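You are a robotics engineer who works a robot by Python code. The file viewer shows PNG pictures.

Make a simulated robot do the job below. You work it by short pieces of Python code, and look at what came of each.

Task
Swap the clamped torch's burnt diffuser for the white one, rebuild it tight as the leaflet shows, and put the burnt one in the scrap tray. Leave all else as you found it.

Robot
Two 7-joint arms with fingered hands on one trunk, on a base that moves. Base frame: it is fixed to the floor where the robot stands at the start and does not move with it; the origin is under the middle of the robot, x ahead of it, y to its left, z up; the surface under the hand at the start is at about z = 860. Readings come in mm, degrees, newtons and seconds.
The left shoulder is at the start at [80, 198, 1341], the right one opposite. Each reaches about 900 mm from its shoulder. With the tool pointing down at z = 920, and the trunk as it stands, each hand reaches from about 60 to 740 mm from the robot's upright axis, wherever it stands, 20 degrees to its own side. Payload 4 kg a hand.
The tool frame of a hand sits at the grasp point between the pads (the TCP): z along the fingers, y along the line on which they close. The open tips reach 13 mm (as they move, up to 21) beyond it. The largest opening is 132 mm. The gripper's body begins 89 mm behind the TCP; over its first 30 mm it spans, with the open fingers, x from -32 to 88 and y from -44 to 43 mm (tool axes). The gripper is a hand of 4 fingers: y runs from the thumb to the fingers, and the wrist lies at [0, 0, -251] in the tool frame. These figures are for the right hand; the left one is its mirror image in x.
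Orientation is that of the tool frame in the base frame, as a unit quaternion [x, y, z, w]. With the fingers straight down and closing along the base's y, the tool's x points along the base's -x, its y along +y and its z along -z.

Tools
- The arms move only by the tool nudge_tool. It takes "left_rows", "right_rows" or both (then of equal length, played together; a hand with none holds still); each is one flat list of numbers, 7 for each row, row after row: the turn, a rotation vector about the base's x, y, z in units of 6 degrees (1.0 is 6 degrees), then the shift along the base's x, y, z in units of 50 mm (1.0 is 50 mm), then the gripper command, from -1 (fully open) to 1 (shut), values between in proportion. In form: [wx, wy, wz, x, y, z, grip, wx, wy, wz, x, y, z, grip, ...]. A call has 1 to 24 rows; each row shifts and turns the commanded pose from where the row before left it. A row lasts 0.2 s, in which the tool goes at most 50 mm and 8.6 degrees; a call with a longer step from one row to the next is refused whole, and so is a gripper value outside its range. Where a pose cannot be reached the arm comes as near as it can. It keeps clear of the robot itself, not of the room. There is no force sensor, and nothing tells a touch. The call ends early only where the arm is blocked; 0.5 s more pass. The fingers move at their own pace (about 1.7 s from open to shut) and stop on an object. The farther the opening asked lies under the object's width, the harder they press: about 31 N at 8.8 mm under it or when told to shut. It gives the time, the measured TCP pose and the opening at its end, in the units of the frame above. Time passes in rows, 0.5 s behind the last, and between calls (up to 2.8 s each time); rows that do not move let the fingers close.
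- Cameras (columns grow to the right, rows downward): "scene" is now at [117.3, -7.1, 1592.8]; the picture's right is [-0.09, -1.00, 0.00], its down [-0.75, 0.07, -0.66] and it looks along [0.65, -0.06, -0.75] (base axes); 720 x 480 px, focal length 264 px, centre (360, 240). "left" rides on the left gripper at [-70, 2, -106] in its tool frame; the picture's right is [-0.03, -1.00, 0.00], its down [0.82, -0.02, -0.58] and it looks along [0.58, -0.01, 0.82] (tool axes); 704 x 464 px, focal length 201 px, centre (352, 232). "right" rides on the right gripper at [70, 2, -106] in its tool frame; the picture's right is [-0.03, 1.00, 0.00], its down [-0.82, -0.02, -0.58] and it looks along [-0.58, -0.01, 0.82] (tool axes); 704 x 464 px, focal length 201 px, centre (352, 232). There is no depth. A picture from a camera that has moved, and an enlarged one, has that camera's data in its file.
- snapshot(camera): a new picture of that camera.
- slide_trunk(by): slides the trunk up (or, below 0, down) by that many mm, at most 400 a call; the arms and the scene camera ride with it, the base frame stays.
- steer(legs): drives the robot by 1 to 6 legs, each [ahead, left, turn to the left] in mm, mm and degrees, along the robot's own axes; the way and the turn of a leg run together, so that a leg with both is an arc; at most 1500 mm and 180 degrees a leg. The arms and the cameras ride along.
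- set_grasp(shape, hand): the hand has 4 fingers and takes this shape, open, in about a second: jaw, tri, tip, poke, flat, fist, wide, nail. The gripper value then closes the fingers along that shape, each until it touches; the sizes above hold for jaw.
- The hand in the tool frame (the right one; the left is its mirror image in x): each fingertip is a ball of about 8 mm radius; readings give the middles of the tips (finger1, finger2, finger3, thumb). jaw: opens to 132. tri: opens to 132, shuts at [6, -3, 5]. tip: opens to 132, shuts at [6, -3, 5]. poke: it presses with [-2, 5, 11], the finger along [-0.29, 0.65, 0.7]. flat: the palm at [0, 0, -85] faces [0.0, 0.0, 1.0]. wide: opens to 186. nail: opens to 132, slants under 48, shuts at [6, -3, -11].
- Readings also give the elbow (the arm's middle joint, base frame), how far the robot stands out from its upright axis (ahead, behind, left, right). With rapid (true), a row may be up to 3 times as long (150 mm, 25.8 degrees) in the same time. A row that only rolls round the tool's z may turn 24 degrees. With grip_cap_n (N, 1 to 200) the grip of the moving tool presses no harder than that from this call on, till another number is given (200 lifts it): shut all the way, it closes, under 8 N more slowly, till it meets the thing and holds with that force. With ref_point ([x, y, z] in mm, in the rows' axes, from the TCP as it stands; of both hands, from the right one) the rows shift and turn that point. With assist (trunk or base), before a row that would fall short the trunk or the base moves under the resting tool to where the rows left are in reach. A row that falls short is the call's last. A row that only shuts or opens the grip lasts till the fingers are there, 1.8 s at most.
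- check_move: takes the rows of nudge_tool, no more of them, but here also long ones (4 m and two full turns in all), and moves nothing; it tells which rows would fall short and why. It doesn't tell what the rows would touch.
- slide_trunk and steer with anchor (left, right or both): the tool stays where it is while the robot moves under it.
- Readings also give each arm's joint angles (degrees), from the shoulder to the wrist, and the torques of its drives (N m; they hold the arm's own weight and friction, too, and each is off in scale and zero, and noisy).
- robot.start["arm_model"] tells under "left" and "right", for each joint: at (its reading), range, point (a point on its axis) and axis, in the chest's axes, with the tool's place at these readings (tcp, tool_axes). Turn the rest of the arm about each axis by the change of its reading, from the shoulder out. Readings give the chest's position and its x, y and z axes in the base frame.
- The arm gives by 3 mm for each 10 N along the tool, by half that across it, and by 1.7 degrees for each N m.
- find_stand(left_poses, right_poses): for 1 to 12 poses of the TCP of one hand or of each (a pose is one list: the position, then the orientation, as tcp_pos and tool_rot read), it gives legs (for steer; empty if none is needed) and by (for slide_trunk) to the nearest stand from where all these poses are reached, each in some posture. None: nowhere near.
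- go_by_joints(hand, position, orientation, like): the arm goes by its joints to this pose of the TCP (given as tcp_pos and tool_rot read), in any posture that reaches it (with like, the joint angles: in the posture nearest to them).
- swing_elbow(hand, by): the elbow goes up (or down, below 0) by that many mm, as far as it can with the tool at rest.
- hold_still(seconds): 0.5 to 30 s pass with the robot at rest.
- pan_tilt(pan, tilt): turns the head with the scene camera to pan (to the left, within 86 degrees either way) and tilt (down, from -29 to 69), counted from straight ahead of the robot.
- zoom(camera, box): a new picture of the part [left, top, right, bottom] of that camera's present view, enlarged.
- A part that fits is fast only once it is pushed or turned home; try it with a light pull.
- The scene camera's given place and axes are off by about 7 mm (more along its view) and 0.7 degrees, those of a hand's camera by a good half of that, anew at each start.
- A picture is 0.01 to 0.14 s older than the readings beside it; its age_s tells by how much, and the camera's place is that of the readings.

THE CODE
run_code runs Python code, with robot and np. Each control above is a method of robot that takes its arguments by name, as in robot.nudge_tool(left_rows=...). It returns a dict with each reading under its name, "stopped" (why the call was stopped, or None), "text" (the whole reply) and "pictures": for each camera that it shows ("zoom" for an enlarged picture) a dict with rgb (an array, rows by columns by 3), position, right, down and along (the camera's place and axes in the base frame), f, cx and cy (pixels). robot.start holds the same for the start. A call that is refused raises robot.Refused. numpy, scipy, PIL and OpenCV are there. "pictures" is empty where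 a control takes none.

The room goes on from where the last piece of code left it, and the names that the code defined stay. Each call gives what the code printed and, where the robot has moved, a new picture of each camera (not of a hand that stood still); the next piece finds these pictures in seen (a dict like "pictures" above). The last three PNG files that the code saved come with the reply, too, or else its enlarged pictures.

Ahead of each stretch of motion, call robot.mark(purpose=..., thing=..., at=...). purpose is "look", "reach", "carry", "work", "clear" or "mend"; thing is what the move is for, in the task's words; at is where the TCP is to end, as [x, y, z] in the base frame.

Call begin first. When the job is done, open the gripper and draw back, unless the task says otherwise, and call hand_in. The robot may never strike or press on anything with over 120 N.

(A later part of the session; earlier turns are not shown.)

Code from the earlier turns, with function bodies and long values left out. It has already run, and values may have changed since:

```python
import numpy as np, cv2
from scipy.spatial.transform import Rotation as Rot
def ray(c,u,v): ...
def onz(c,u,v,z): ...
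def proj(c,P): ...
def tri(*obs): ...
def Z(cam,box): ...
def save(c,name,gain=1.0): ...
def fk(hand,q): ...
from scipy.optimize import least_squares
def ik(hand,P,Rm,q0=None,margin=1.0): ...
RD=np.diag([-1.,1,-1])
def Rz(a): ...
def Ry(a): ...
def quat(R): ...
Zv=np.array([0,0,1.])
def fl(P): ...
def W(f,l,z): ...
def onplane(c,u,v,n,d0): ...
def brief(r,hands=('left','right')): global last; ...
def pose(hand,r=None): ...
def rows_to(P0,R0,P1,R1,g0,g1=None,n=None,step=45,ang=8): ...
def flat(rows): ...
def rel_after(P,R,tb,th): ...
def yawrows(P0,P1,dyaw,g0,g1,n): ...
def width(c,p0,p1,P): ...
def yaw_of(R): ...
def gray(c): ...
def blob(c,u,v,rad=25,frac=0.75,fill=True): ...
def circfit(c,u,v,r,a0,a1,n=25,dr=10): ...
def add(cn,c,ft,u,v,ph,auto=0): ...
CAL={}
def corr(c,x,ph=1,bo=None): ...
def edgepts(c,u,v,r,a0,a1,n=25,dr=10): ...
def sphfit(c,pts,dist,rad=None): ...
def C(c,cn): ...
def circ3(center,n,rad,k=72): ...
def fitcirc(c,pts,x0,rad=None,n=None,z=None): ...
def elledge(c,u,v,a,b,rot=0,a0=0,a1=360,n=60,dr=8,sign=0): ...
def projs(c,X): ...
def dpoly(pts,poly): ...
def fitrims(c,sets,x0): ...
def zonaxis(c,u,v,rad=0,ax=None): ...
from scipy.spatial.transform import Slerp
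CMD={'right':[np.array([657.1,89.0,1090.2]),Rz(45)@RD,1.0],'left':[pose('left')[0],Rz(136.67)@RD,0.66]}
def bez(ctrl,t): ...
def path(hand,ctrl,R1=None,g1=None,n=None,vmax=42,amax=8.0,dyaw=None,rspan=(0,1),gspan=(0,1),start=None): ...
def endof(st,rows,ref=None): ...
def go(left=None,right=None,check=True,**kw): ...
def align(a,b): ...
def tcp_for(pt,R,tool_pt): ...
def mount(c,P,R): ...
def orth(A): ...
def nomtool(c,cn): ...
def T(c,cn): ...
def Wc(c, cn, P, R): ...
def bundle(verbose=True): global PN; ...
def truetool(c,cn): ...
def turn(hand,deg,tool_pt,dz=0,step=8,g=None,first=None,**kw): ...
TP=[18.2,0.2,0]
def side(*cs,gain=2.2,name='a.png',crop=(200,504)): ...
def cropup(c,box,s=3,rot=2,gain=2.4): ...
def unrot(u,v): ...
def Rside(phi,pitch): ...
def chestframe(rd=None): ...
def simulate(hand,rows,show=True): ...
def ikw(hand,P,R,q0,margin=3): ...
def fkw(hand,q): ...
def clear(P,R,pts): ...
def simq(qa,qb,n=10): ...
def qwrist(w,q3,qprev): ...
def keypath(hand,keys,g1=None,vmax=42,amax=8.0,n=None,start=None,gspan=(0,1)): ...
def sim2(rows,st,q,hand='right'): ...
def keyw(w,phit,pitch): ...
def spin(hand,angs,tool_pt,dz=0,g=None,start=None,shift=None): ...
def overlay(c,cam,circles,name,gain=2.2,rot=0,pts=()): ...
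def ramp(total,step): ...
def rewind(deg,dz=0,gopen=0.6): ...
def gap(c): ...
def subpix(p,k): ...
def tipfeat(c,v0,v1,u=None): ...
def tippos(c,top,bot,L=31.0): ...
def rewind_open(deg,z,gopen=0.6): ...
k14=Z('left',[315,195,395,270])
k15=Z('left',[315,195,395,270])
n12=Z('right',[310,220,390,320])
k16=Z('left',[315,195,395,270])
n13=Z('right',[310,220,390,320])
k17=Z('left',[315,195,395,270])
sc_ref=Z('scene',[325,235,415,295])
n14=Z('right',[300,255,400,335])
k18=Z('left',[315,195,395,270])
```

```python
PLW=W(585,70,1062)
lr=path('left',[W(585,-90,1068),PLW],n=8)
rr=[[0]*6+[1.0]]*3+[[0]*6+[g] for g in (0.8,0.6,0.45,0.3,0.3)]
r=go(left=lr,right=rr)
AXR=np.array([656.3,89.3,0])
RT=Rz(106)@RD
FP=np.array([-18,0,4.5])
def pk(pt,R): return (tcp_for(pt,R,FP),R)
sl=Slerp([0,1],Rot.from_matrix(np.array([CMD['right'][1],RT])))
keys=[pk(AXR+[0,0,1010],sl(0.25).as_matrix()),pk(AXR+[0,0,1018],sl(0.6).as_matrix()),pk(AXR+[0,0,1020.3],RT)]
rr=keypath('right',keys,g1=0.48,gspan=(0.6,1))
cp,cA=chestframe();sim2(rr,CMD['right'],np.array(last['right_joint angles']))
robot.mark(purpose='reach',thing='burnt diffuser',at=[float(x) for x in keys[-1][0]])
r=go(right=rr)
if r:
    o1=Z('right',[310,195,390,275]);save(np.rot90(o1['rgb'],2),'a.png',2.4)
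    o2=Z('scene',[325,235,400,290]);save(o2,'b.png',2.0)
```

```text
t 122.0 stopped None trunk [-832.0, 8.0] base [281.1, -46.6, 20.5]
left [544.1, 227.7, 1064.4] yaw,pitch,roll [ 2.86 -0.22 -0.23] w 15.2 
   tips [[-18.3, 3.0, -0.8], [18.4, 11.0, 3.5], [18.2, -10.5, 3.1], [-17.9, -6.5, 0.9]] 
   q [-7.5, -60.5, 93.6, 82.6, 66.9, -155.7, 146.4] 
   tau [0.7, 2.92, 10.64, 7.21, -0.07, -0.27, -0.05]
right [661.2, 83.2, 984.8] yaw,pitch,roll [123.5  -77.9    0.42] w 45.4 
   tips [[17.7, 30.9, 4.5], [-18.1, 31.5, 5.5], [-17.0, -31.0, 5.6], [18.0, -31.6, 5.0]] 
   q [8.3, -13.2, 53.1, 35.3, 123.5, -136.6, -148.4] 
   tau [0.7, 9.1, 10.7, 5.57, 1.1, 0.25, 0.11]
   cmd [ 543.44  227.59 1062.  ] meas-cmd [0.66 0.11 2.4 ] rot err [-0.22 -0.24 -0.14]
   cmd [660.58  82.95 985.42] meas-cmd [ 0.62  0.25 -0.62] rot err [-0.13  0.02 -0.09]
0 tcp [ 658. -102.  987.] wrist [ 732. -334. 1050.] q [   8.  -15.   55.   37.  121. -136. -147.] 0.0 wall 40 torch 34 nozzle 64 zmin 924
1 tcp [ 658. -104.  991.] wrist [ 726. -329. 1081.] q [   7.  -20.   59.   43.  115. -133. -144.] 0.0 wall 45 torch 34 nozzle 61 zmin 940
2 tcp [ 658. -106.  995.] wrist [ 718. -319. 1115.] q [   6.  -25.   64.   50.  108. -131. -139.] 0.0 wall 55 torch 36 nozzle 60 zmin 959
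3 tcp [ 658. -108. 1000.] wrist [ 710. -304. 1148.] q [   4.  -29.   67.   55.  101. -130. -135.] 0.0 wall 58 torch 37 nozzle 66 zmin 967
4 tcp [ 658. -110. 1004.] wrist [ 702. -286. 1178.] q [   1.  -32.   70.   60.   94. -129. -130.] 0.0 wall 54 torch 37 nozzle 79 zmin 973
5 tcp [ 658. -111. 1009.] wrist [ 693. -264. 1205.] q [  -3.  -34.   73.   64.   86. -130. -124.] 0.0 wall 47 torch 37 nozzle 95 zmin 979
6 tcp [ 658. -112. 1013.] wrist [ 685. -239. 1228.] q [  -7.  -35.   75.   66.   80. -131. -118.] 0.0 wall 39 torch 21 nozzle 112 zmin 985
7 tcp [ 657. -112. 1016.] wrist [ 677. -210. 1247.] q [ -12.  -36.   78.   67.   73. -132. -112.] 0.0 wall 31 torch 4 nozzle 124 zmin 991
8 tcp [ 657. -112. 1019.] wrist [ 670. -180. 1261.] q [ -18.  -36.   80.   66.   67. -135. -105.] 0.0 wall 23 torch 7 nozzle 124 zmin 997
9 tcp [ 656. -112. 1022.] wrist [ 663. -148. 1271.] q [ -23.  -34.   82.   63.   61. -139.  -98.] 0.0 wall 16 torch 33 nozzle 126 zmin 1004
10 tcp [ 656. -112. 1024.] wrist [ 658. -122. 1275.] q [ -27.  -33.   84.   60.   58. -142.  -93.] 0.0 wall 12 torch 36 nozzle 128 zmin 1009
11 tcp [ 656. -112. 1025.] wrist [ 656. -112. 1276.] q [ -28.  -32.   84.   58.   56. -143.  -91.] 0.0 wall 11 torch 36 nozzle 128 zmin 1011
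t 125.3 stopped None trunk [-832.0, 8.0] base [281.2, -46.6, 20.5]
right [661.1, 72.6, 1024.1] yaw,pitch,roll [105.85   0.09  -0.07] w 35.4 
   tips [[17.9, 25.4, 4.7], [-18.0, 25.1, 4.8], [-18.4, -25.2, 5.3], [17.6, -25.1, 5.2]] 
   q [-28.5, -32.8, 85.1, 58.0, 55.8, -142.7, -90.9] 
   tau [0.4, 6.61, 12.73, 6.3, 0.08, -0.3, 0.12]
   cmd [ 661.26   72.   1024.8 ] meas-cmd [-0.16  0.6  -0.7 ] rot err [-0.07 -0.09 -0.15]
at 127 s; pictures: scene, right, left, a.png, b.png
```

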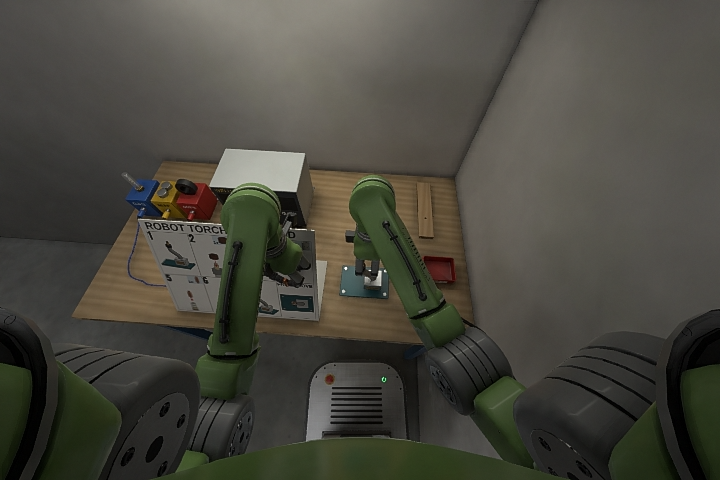

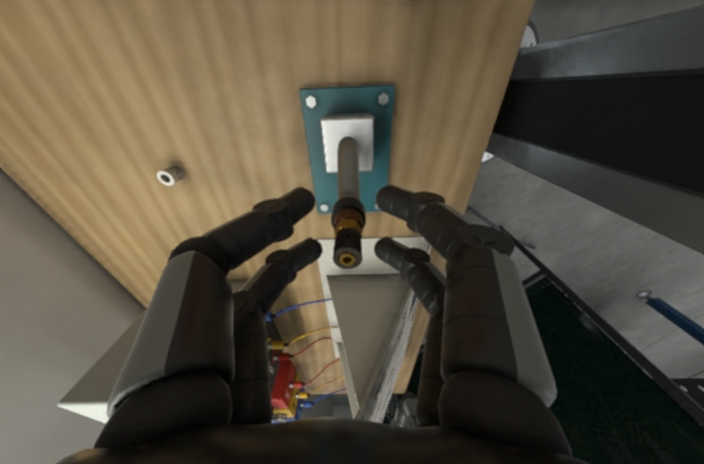

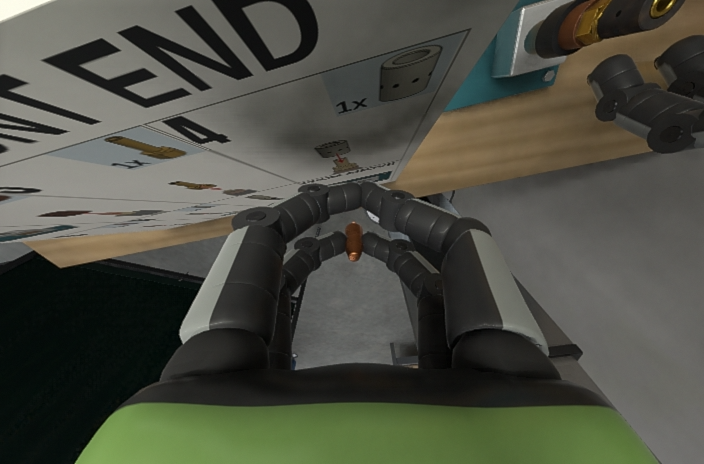

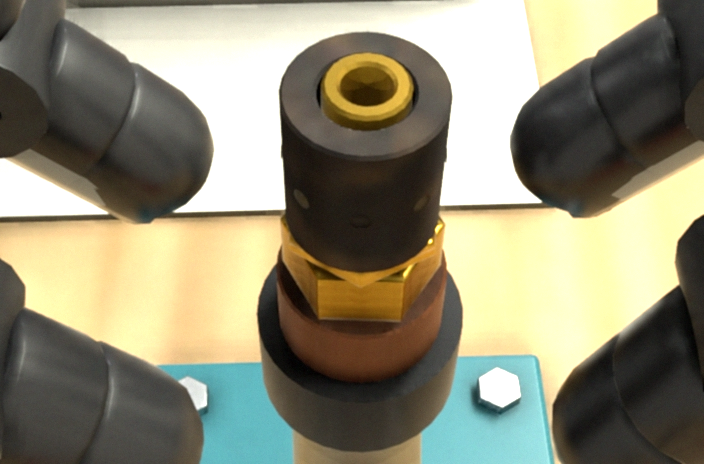

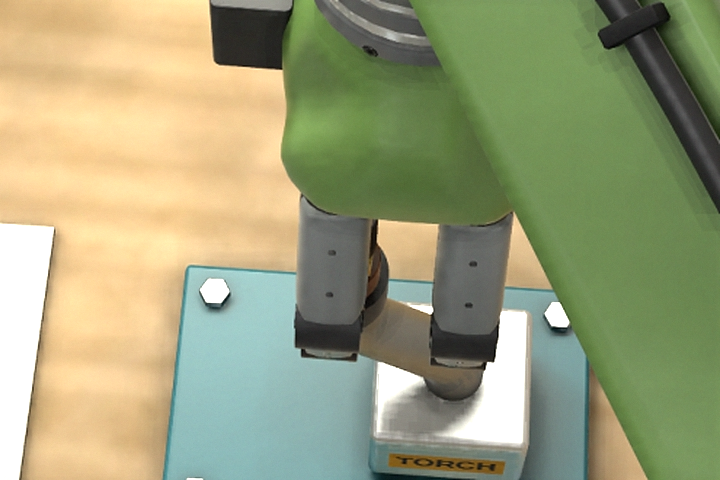

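```python
to=T(o1,'right')
def u180(u,v): return 704-u,464-v
def fitz(c,cam,pts,x0,rad,n=(0,0,1)):
    f=lambda q: dpoly(pts,projs(cam,circ3(q,n,rad,120)))
    s=least_squares(f,x0,loss='soft_l1');return s.x,round(np.std(s.fun),2)
pd=elledge(o1,*u180(366,96),85,64,0,a0=10,a1=170,sign=1,dr=6)
print('diffuser top far half',fitz(o1,to,pd,[-18,0,-5],9.5))
for zz in(-4,-5,-6,-7): print(zz,'diff',onz(to,*u180(366,95),zz),'stem',onz(to,*u180(368,82),zz-1.5))
P,R,_=CMD['right'];cam=Wc(o1,'right',P,R)
overlay(o1,cam,[((*AXR[:2],z_),Zv,r_) for z_,r_ in [(968.5,14.6),(984.5,14.6),(996.4,11.5),(1009.2,9.5),(1030,9.5),(1031.3,4.8)]],'a.png',2.4,2,pts=[P+R@np.array(t) for t in last['right_fingertips']]+[P+R@FP])
o3=Z('left',[520,0,704,160]);save(o3,'b.png',2.0)
o4=Z('right',[130,145,210,205]);save(o4,'c.png',2.0)
print(fl(fkw('right',last['right_joint angles'])[2][2]))
```

```text
diffuser top far half (array([-18.45,  -0.29,  -3.78]), np.float64(0.17))
-4 diff [-18.06  -0.31  -4.  ] stem [-18.57  -0.51  -5.5 ]
-5 diff [-17.13  -0.25  -5.  ] stem [-17.62  -0.45  -6.5 ]
-6 diff [-16.21  -0.2   -6.  ] stem [-16.68  -0.4   -7.5 ]
-7 diff [-15.29  -0.15  -7.  ] stem [-15.74  -0.34  -8.5 ]
[ 274.81 -360.42 1278.69]
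at 130 s; pictures: a.png, b.png, c.png
```

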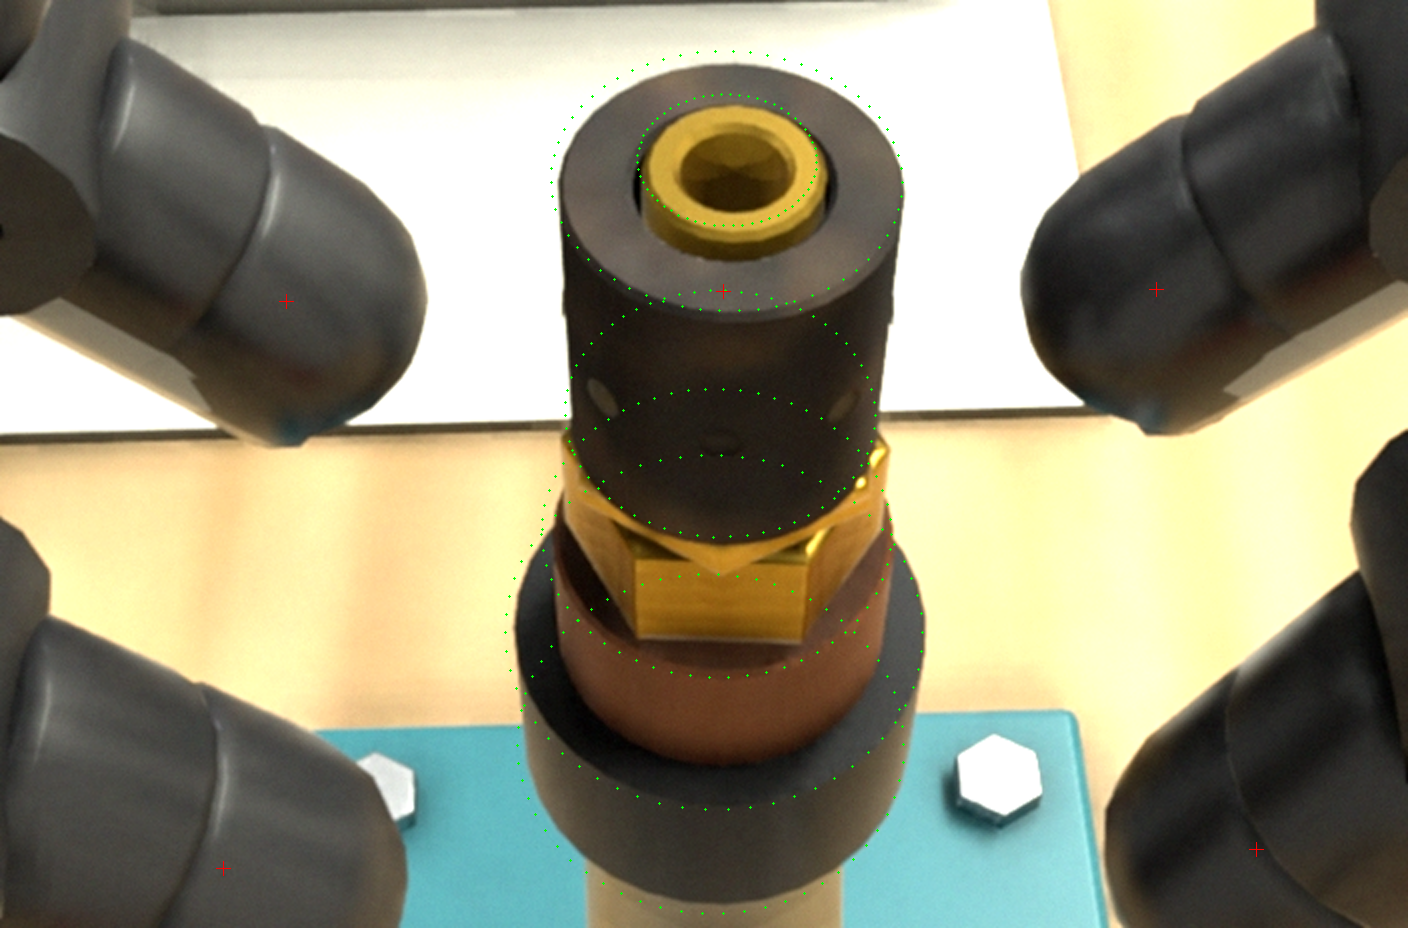

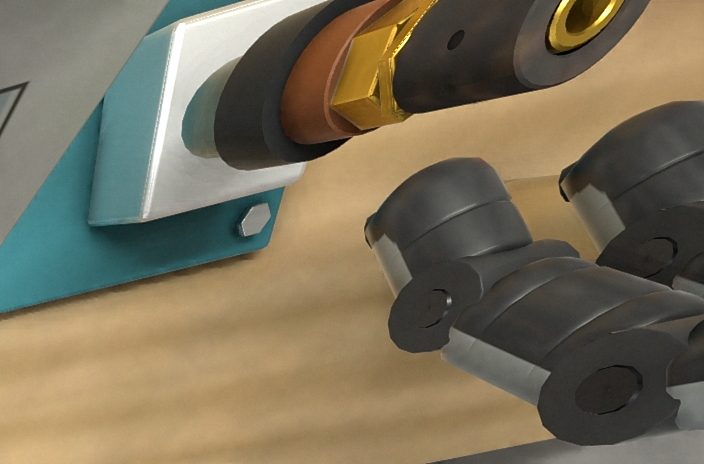

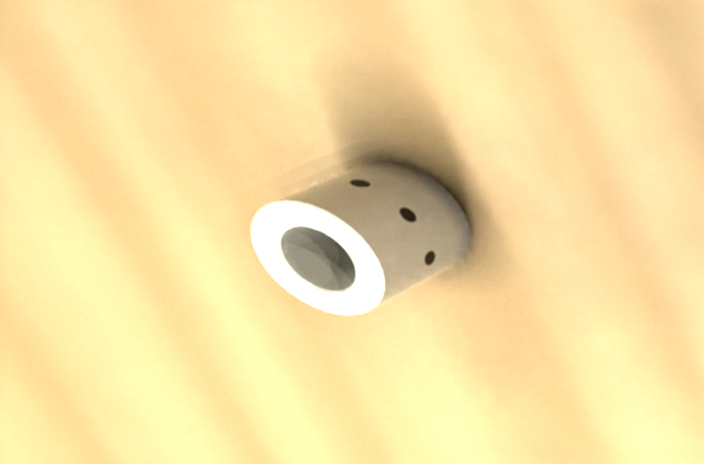

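```python
tf=T(seen['right'],'right')
for p in [(275,204),(424,195),(196,247),(482,238)]: print(onplane(tf,*p,np.array([1.,0,0]),28))
REF_D=dict(cmd=[CMD['right'][0].copy(),CMD['right'][1].copy()],meas=pose('right'),pic=o1)
add('right',o4,'DF',318,258,1)
robot.mark(purpose='reach',thing='burnt diffuser',at=[float(x) for x in CMD['right'][0]])
r=go(right=[[0,0,0,0,0,-0.6/50,0.62],[0]*6+[1.0],[0]*6+[1.0],[0]*6+[1.0]],grip_cap_n=12)
o5=Z('right',[310,195,390,275])
robot.mark(purpose='work',thing='burnt diffuser',at=[661,72,1056])
r=go(right=[[0,0,0,0,0,d/50,1] for d in (2,5,8,8,6,3)])
o6=Z('right',[310,195,390,275]);save(np.hstack([np.rot90(o5['rgb'],2),np.rot90(o6['rgb'],2)]),'a.png',2.4)
o7=Z('left',[520,0,704,160]);save(o7,'b.png',2.0)
```

```text
[ 28.   -31.01 -17.52]
[ 28.    37.32 -10.92]
[ 28.   -47.57 -47.41]
[ 28.    46.72 -44.8 ]
t 132.5 stopped None trunk [-832.0, 8.0] base [281.2, -46.6, 20.5]
right [661.7, 72.5, 1023.0] yaw,pitch,roll [106.01   0.     0.  ] w 4.2 
   tips [[18.0, 4.6, 3.4], [-18.2, 15.1, 5.2], [-18.4, -13.7, 5.2], [17.9, -6.5, 4.0]] 
   q [-28.5, -32.7, 85.0, 58.1, 55.8, -142.5, -91.1] 
   tau [0.61, 7.36, 12.7, 6.43, 0.1, -0.26, 0.08]
   cmd [ 661.26   72.   1024.2 ] meas-cmd [ 0.44  0.5  -1.2 ] rot err [ 0.   -0.    0.01]
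t 135.5 stopped None trunk [-832.0, 8.0] base [281.1, -46.6, 20.5]
right [661.1, 71.1, 1056.1] yaw,pitch,roll [105.85   0.     0.  ] w 4.1 
   tips [[18.0, 4.6, 3.4], [-18.0, 14.0, 5.3], [-18.4, -13.7, 5.2], [17.9, -6.5, 4.0]] 
   q [-28.3, -34.0, 91.3, 56.0, 61.1, -149.1, -86.0] 
   tau [0.23, 6.89, 13.01, 6.12, 0.04, -0.13, 0.03]
   cmd [ 661.26   72.   1056.2 ] meas-cmd [-0.16 -0.9  -0.1 ] rot err [ 0.   -0.   -0.15]
at 137 s; pictures: scene, right, a.png, b.png
```

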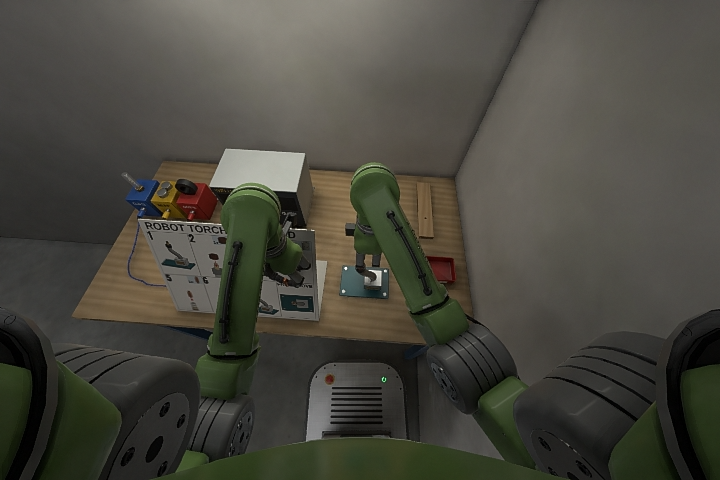

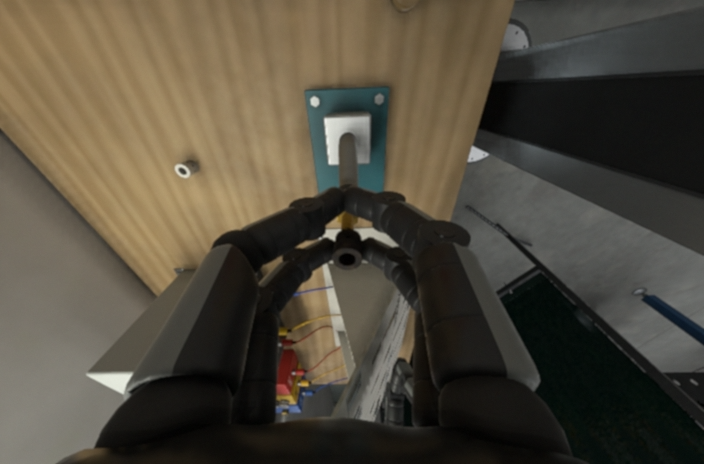

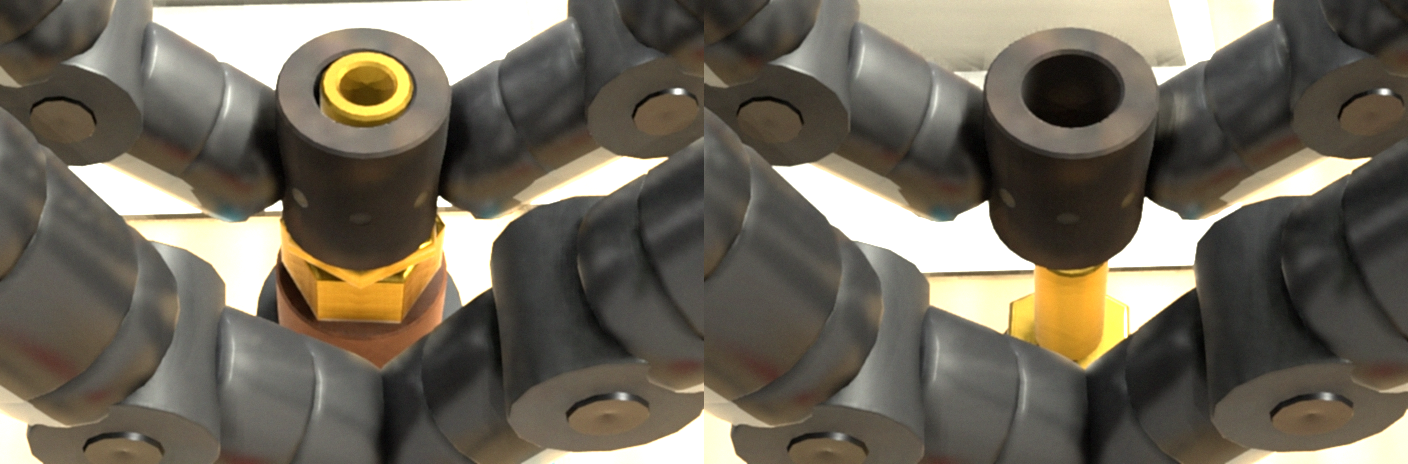

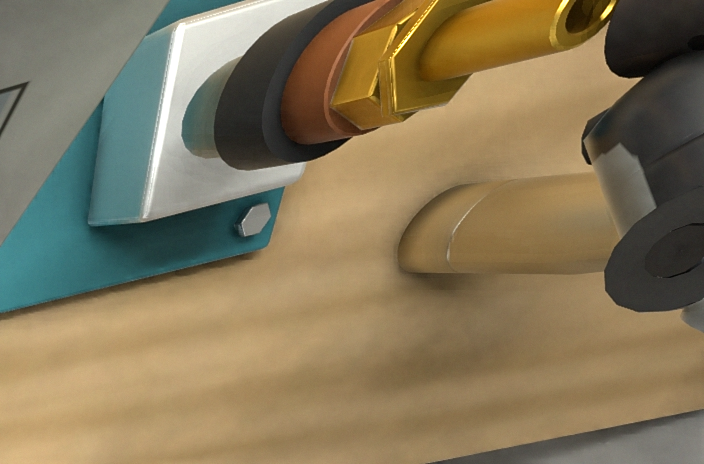

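```python
REF_D['above']=o6;REF_D['left']=o7;REF_D['above_cmd']=CMD['right'][0].copy()
RTR=Rz(16)@RD
PT=W(716,-341,902)
rr=path('right',[W(690,-260,1062),W(716,-341,1040),PT],dyaw=-90,rspan=(0.05,0.85))
sim2(rr,CMD['right'],np.array(last['right_joint angles']))
robot.mark(purpose='carry',thing='burnt diffuser',at=[float(x) for x in W(716,-341,879)])
r=go(right=rr)
```

```text
0 tcp [ 658. -120. 1056.] wrist [ 658. -120. 1308.] q [ -27.  -34.   91.   56.   61. -149.  -87.] 0.0 wall 10 torch 33 nozzle 143 zmin 1043
1 tcp [ 662. -139. 1057.] wrist [ 662. -139. 1308.] q [ -24.  -36.   92.   57.   61. -150.  -86.] 0.0 wall 12 torch 30 nozzle 133 zmin 1043
2 tcp [ 667. -162. 1057.] wrist [ 668. -162. 1308.] q [ -21.  -38.   93.   58.   61. -149.  -82.] 0.0 wall 16 torch 20 nozzle 124 zmin 1043
3 tcp [ 673. -184. 1056.] wrist [ 673. -184. 1308.] q [ -17.  -40.   94.   58.   60. -148.  -79.] 0.0 wall 21 torch 34 nozzle 116 zmin 1043
4 tcp [ 679. -206. 1054.] wrist [ 679. -206. 1306.] q [ -13.  -41.   95.   58.   59. -147.  -76.] 0.0 wall 27 torch 60 nozzle 109 zmin 1041
5 tcp [ 684. -229. 1051.] wrist [ 684. -229. 1303.] q [  -9.  -41.   95.   58.   58. -146.  -73.] 0.0 wall 34 torch 77 nozzle 104 zmin 1038
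6 tcp [ 690. -251. 1046.] wrist [ 690. -251. 1297.] q [  -5.  -41.   94.   57.   57. -144.  -70.] 0.0 wall 41 torch 95 nozzle 98 zmin 1033
7 tcp [ 696. -272. 1038.] wrist [ 696. -272. 1290.] q [  -2.  -40.   93.   57.   56. -142.  -67.] 0.0 wall 48 torch 116 nozzle 93 zmin 1025
8 tcp [ 701. -291. 1027.] wrist [ 701. -291. 1279.] q [   2.  -39.   91.   56.   54. -139.  -64.] 0.0 wall 54 torch 137 nozzle 87 zmin 1014
9 tcp [ 706. -308. 1012.] wrist [ 706. -308. 1264.] q [   4.  -37.   89.   55.   51. -136.  -62.] 0.0 wall 59 torch 157 nozzle 82 zmin 999
10 tcp [ 710. -322.  994.] wrist [ 710. -322. 1245.] q [   6.  -35.   86.   54.   48. -132.  -59.] 0.0 wall 49 torch 175 nozzle 79 zmin 980
11 tcp [ 713. -331.  973.] wrist [ 713. -331. 1224.] q [   8.  -34.   82.   53.   45. -128.  -55.] 0.0 wall 41 torch 182 nozzle 78 zmin 959
12 tcp [ 715. -337.  950.] wrist [ 715. -337. 1202.] q [   9.  -32.   79.   52.   43. -123.  -52.] 0.0 wall 37 torch 185 nozzle 78 zmin 937
13 tcp [ 716. -340.  927.] wrist [ 716. -340. 1179.] q [   9.  -30.   75.   52.   40. -119.  -55.] 0.0 wall 33 torch 188 nozzle 77 zmin 914
14 tcp [ 716. -341.  909.] wrist [ 716. -341. 1160.] q [   9.  -29.   72.   51.   38. -115.  -57.] 0.0 wall 33 torch 189 nozzle 75 zmin 895
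15 tcp [ 716. -341.  902.] wrist [ 716. -341. 1153.] q [   9.  -29.   71.   51.   38. -114.  -57.] 0.0 wall 32 torch 189 nozzle 70 zmin 889
t 142.5 stopped None trunk [-837.0, 3.0] base [281.1, -46.6, 20.5]
right [780.7, -131.2, 902.7] yaw,pitch,roll [16.21  0.21  0.15] w 4.1 
   tips [[18.0, 4.6, 3.4], [-18.0, 14.0, 5.3], [-18.4, -13.7, 5.2], [17.9, -6.5, 4.0]] 
   q [9.6, -29.4, 72.8, 49.4, 37.5, -113.5, -57.8] 
   tau [0.76, 7.51, 11.94, 6.37, 0.16, -0.32, 0.12]
   cmd [ 782.03 -131.8   902.  ] meas-cmd [-1.33  0.6   0.7 ] rot err [0.08 0.24 0.21]
at 143 s; pictures: scene, right
```

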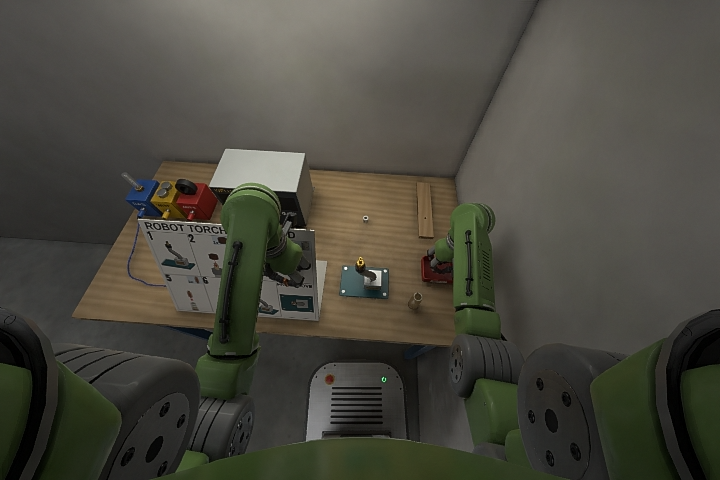

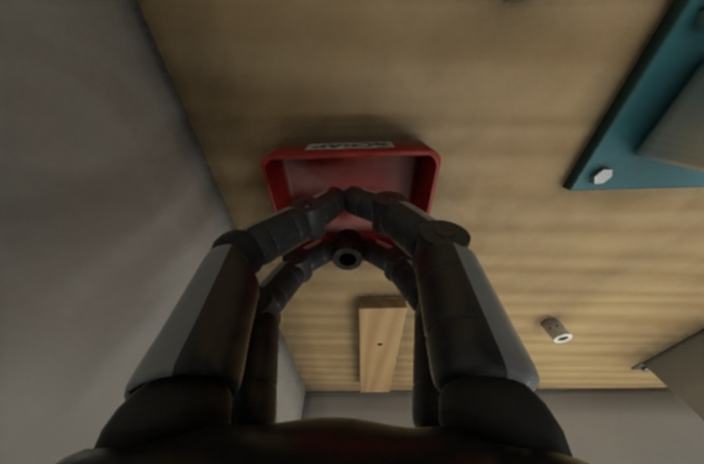

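```python
p1=Z('right',[250,130,455,275]);save(p1,'a.png',2.6)
p2=Z('right',[520,300,600,360]);save(p2,'b.png',2.0)
p3=Z('scene',[335,190,400,240]);save(p3,'c.png',1.6)
tp=T(p1,'right')
cam=Wc(seen['right'],'right',(CMD['right'][0]+pose('right')[0])/2,CMD['right'][1])
for z_ in (883,886):
    print(z_,[np.round(fl(onz(cam,*p,z_)),1) for p in [(266,160),(436,157),(350,158),(286,258)]])
```

```text
883 [array([ 678.2, -386.3,  883. ]), array([ 678.3, -289.5,  883. ]), array([ 677.9, -338.2,  883. ]), array([ 753.6, -390.5,  883. ])]
886 [array([ 677.4, -385. ,  886. ]), array([ 677.5, -290.7,  886. ]), array([ 677.1, -338.1,  886. ]), array([ 750.9, -389.1,  886. ])]
at 146 s; pictures: a.png, b.png, c.png
```

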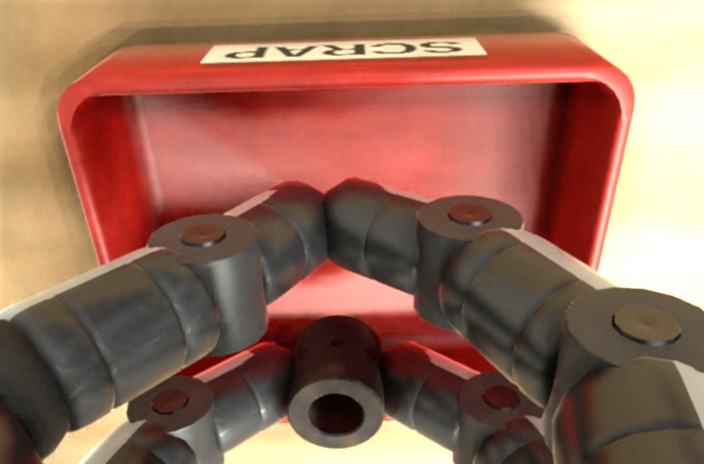

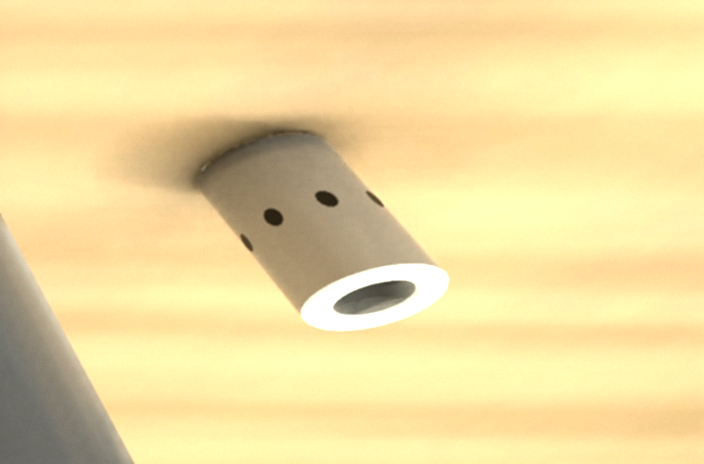

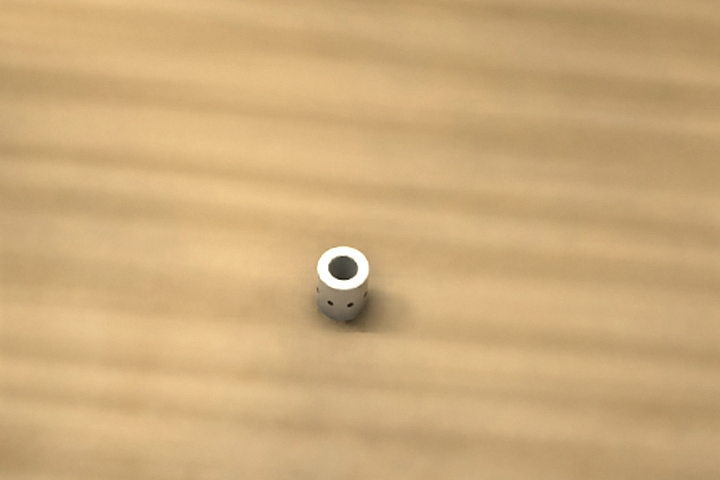

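```python
add('right',p2,'DF',374.5,297,1);add('scene',p3,'DF',343,267.5,1)
FT=bundle(False);print(FT['DF'],fl(FT['DF']),FT['TT'],FT['NL'],CAL)
r=go(right=path('right',[W(715,-339,890),W(715,-339,878)],n=3))
robot.mark(purpose='clear',thing='burnt diffuser',at=[float(x) for x in W(715,-339,930)])
r=go(right=[[0]*6+[0.75],[0]*6+[0.62]]+[[0,0,0,0,0,d/50,0.62] for d in (6,14,20)])
p4=Z('right',[250,130,455,275]);save(p4,'a.png',2.6)
```

```text
[877.4  150.35 880.53] [885.02 -95.78 880.53] [ 656.51   88.69 1062.88] [606.7  123.85 870.89] {'scene': array([-0.8 , -5.94, 10.92, -0.9 ,  0.55, -0.4 ]), 'right': array([ 2.99, -4.  ,  7.05,  0.07,  0.03, -0.35]), 'left': array([-1.62,  2.03,  1.61,  0.36, -0.02, -0.07])}
t 149.7 stopped None trunk [-837.0, 3.0] base [281.2, -46.6, 20.5]
right [780.9, -129.9, 878.7] yaw,pitch,roll [16.21  0.1   0.13] w 4.1 
   tips [[18.0, 4.6, 3.4], [-18.0, 14.0, 5.3], [-18.4, -13.7, 5.2], [17.9, -6.5, 4.0]] 
   q [9.3, -27.8, 69.8, 46.5, 34.4, -107.6, -60.5] 
   tau [0.44, 6.34, 11.52, 6.15, 0.07, -0.19, 0.05]
   cmd [ 780.52 -130.15  878.  ] meas-cmd [0.38 0.25 0.7 ] rot err [0.1  0.13 0.21]
t 152.4 stopped None trunk [-833.0, 7.0] base [281.2, -46.6, 20.5]
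right [779.8, -131.7, 917.7] yaw,pitch,roll [16.21  0.1   0.13] w 26.5 
   tips [[17.7, 20.3, 4.9], [-18.4, 20.5, 6.0], [-17.6, -21.7, 5.3], [18.0, -20.9, 4.8]] 
   q [9.5, -31.3, 76.7, 48.3, 38.1, -114.7, -57.1] 
   tau [0.94, 7.33, 11.94, 6.22, 0.18, -0.31, 0.12]
   cmd [ 780.52 -130.15  918.  ] meas-cmd [-0.72 -1.55 -0.3 ] rot err [0.1  0.13 0.21]
at 153 s; pictures: scene, right, a.png
```

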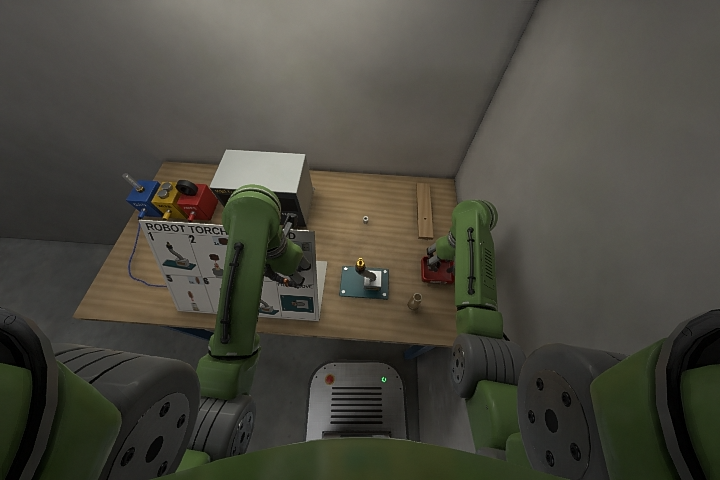

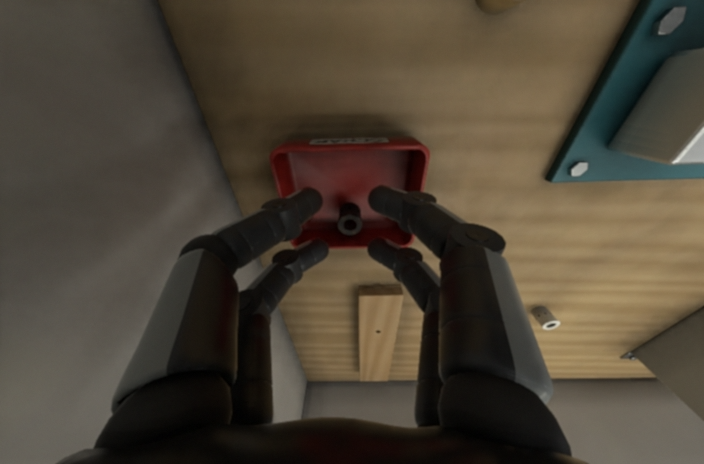

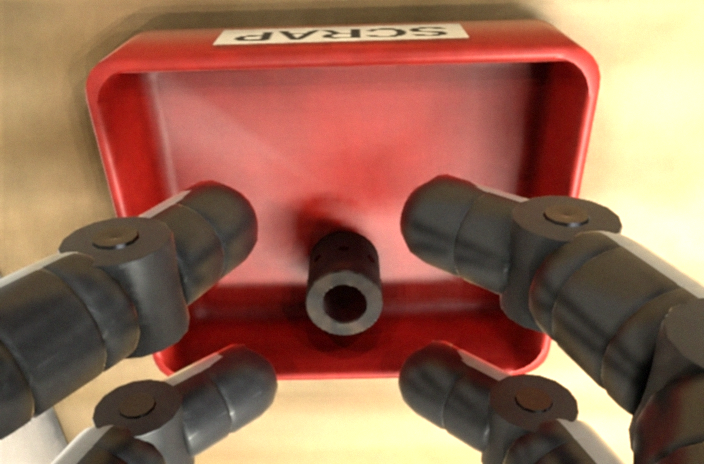

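```python
RW=Rz(38)@RD
DW=np.array([878.5,150.5,0])
PH=tcp_for(DW+[0,0,896],RW,FP)
rr=path('right',[W(800,-320,950),W(868,-160,945),PH],R1=RW,g1=0.45)
print(robot.check_move(right_rows=flat(rr+[[0,0,0,0,0,-0.6,0.45]]))['text'][:300])
robot.mark(purpose='reach',thing='white diffuser',at=[float(x) for x in PH-[0,0,29]])
r=go(right=rr)
if r:
    q1=Z('right',[310,175,390,255]);save(np.rot90(q1['rgb'],2),'a.png',1.6)
    q2=Z('scene',[335,190,400,240]);save(q2,'b.png',1.6)
```

```text
every row is in reach
right fingertips at the last pose, as now bent (base frame): [[838.0, 144.0, 866.0], [866.0, 167.0, 866.0], [892.0, 134.0, 866.0], [863.0, 112.0, 866.0]]
t 158.3 stopped None trunk [-840.0, 0.0] base [281.1, -46.6, 20.5]
right [865.5, 139.0, 901.1] yaw,pitch,roll [37.92  0.18 -0.18] w 35.8 
   tips [[17.9, 25.9, 5.3], [-18.5, 26.2, 4.9], [-18.4, -25.7, 4.5], [18.0, -26.1, 4.5]] 
   q [-17.1, 36.4, 27.5, 14.7, 28.0, -94.0, -62.0] 
   tau [1.04, 17.65, 12.8, 6.31, 0.2, -0.15, 0.03]
   cmd [864.32 139.42 900.5 ] meas-cmd [ 1.18 -0.42  0.6 ] rot err [-0.25  0.03 -0.08]
at 160 s; pictures: scene, right, a.png, b.png
```

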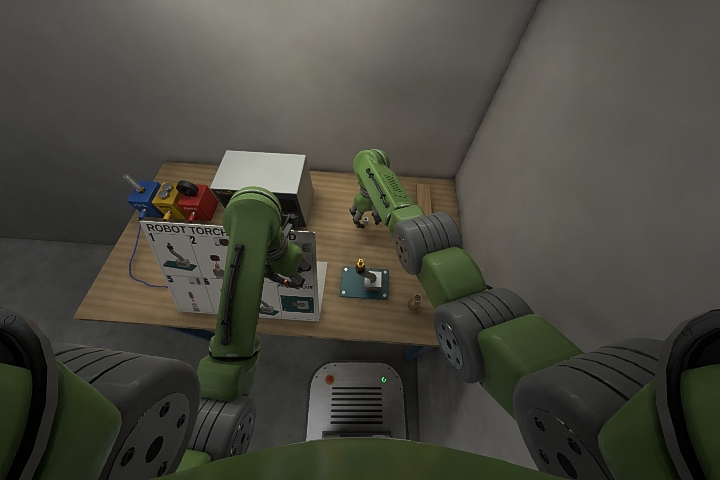

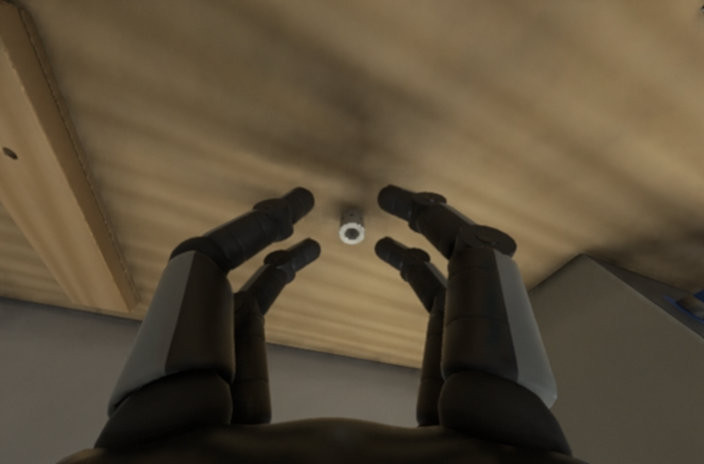

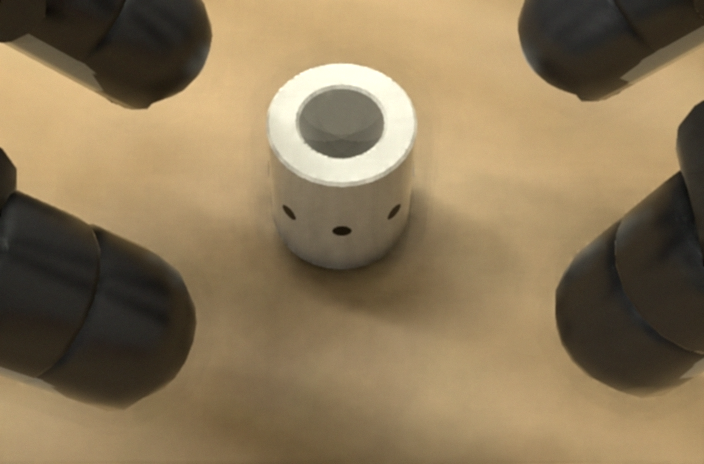

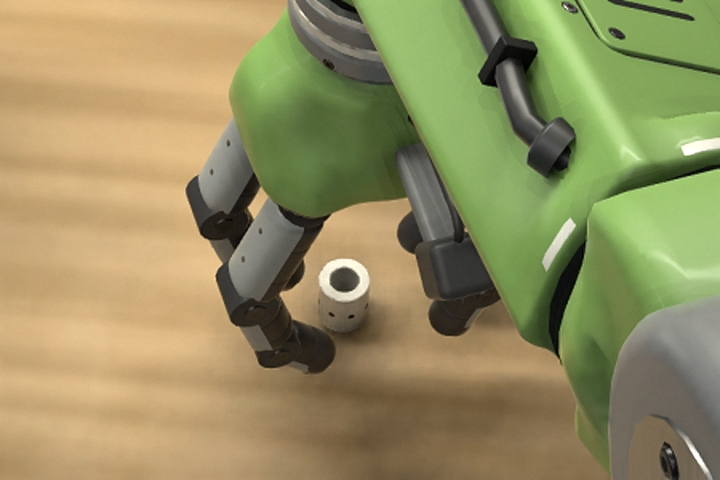

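```python
tq=T(q1,'right')
pt=elledge(q1,*u180(342,124),74,61,0,a0=10,a1=170,sign=-1,dr=6)
pb=elledge(q1,*u180(341,218),67,51,0,a0=215,a1=325,sign=0,dr=6)
print('top only',fitz(q1,tq,pt,[-18,0,22],9.5))
def fitcyl(cam,pt,pb,x0,Rr=9.5,L=20.8,freeL=False):
    def f(q):
        LL=q[3] if freeL else L
        return np.r_[dpoly(pt,projs(cam,circ3(q[:3],(0,0,1),Rr,120))),dpoly(pb,projs(cam,circ3(q[:3]+[0,0,LL],(0,0,1),Rr,120))),1e-3*(q[3]-L)]
    s=least_squares(f,np.r_[x0,L],loss='soft_l1');return s.x,round(np.std(s.fun),2)
pt6=elledge(o6,*u180(367,93),87,65,0,a0=10,a1=170,sign=1,dr=6);pb6=elledge(o6,*u180(362,212),76,57,0,a0=215,a1=325,sign=1,dr=6)
print('burnt in hand',fitcyl(T(o6,'right'),pt6,pb6,[-18,0,-4],freeL=True))
print('white',fitcyl(tq,pt,pb,[-18,0,22],freeL=True),fitcyl(tq,pt,pb,[-18,0,22]))
for z_ in (21,22,23,24,25): print(z_,onz(tq,*u180(342,122),z_))
add('right',q1,'DF',*u180(342,122),1);FT=bundle(False);Pq,Rq=truetool(q1,'right');print(FT['DF'],Rq.T@(FT['DF']-Pq),Pq)
```

```text
top only (array([-17.48,   2.28,  21.87]), np.float64(0.35))
burnt in hand (array([-18.69,  -0.35,  -4.25,  21.26]), np.float64(0.91))
white (array([-18.28,   2.31,  22.85,  21.68]), np.float64(0.85)) (array([-16.96,   2.34,  21.25,  20.8 ]), np.float64(0.91))
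21 [-16.87   2.21  21.  ]
22 [-17.59   2.19  22.  ]
23 [-18.31   2.16  23.  ]
24 [-19.03   2.14  24.  ]
25 [-19.74   2.12  25.  ]

[877.62 150.76 880.48] [-16.31   2.21  20.23] [866.09 139.01 900.69]
at 160 s; pictures: none, as the robot has not moved
```

```python
d=CMD['right'][1]@np.array([0.9,2.6,26.0]);P1=CMD['right'][0]+d
r=go(right=path('right',[P1+[0,0,12],P1],n=4,g1=0.55))
q3=Z('right',[310,195,390,275]);save(np.hstack([np.rot90(q3['rgb'],2),np.rot90(o1['rgb'],2)]),'a.png',1.8)
```

```text
t 164.0 stopped None trunk [-840.0, 0.0] base [281.2, -46.6, 20.5]
right [862.9, 140.7, 874.1] yaw,pitch,roll [37.81  0.07 -0.22] w 29.3 
   tips [[18.0, 22.3, 4.3], [-16.8, 22.2, 5.7], [-17.5, -22.7, 5.5], [18.1, -22.8, 4.7]] 
   q [-17.4, 40.4, 19.3, 14.4, 25.7, -88.2, -63.9] 
   tau [0.9, 18.08, 12.43, 6.21, 0.14, -0.28, 0.1]
   cmd [862.01 140.91 874.5 ] meas-cmd [ 0.89 -0.21 -0.4 ] rot err [-0.22 -0.07 -0.19]
at 165 s; pictures: scene, right, a.png
```

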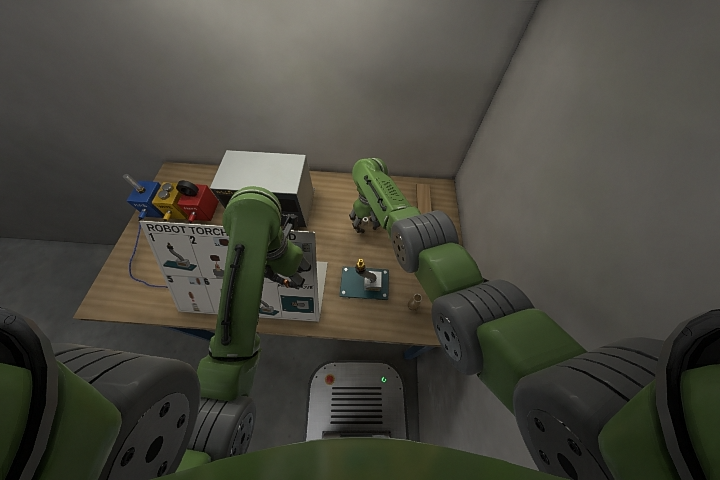

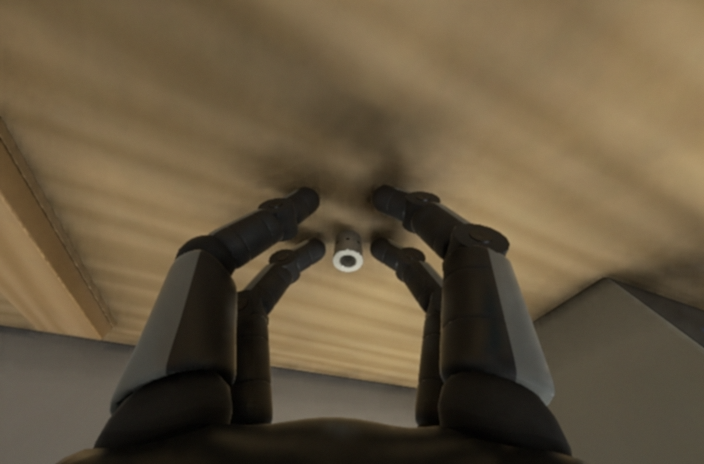

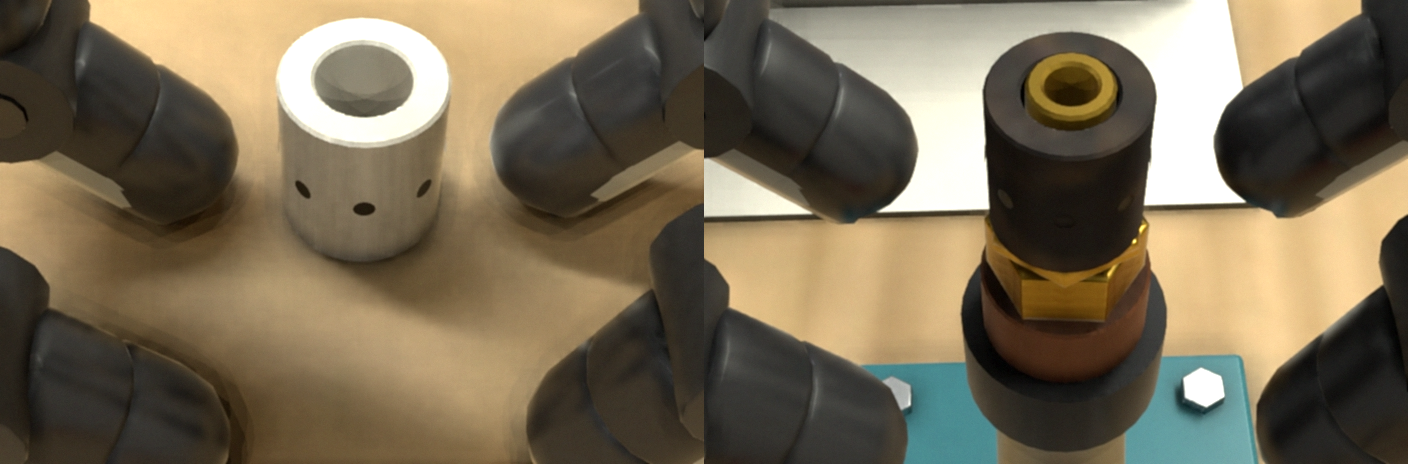

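```python
def whitefit(c,top,bot):
    pt=elledge(c,*u180(*top),87,65,0,a0=10,a1=170,sign=-1,dr=6);pb=elledge(c,*u180(*bot),77,57,0,a0=215,a1=325,sign=0,dr=6)
    return fitcyl(T(c,'right'),pt,pb,[-18,0,-4],L=21.26),fitz(c,T(c,'right'),pt,[-18,0,-4],9.5)
print(whitefit(q3,(363,83),(362,204)))
d=CMD['right'][1]@np.array([-1.2,0,-0.5])
r=go(right=[[0,0,0,*(d/50),0.66],[0]*6+[1.0],[0]*6+[1.0],[0]*6+[1.0]],grip_cap_n=12)
q4=Z('right',[310,195,390,275])
robot.mark(purpose='carry',thing='white diffuser',at=[float(x) for x in REF_D['cmd'][0]])
r=go(right=[[0,0,0,0,0,d/50,1] for d in (4,8,12)])
q5=Z('right',[310,195,390,275]);save(np.hstack([np.rot90(q4['rgb'],2),np.rot90(q5['rgb'],2)]),'a.png',1.8)
```

```text
((array([-19.49,  -0.03,  -4.91,  21.26]), np.float64(1.51)), (array([-19.63,  -0.09,  -4.78]), np.float64(0.28)))
t 169.4 stopped None trunk [-840.0, 0.0] base [281.2, -46.6, 20.5]
right [862.2, 141.7, 874.1] yaw,pitch,roll [37.81  0.07 -0.22] w 4.2 
   tips [[18.3, 5.7, 4.0], [-17.3, 13.2, 6.1], [-18.5, -14.6, 5.4], [18.6, -5.4, 4.0]] 
   q [-17.5, 40.9, 18.8, 14.3, 25.6, -88.0, -63.9] 
   tau [0.71, 17.9, 12.65, 6.18, 0.1, -0.26, 0.09]
   cmd [862.95 141.65 875.  ] meas-cmd [-0.75  0.05 -0.9 ] rot err [-0.22 -0.07 -0.19]
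t 171.7 stopped None trunk [-840.0, 0.0] base [281.1, -46.6, 20.5]
right [863.3, 142.7, 899.2] yaw,pitch,roll [37.81 -0.03 -0.25] w 4.2 
   tips [[18.3, 5.7, 4.0], [-17.3, 13.2, 6.1], [-18.5, -14.6, 5.4], [18.6, -5.4, 4.0]] 
   q [-17.4, 36.3, 27.4, 14.5, 27.8, -93.4, -61.9] 
   tau [1.12, 17.6, 13.0, 6.11, 0.19, -0.31, 0.02]
   cmd [862.95 141.65 899.  ] meas-cmd [0.35 1.05 0.2 ] rot err [-0.18 -0.18 -0.19]
at 172 s; pictures: scene, right, a.png
```

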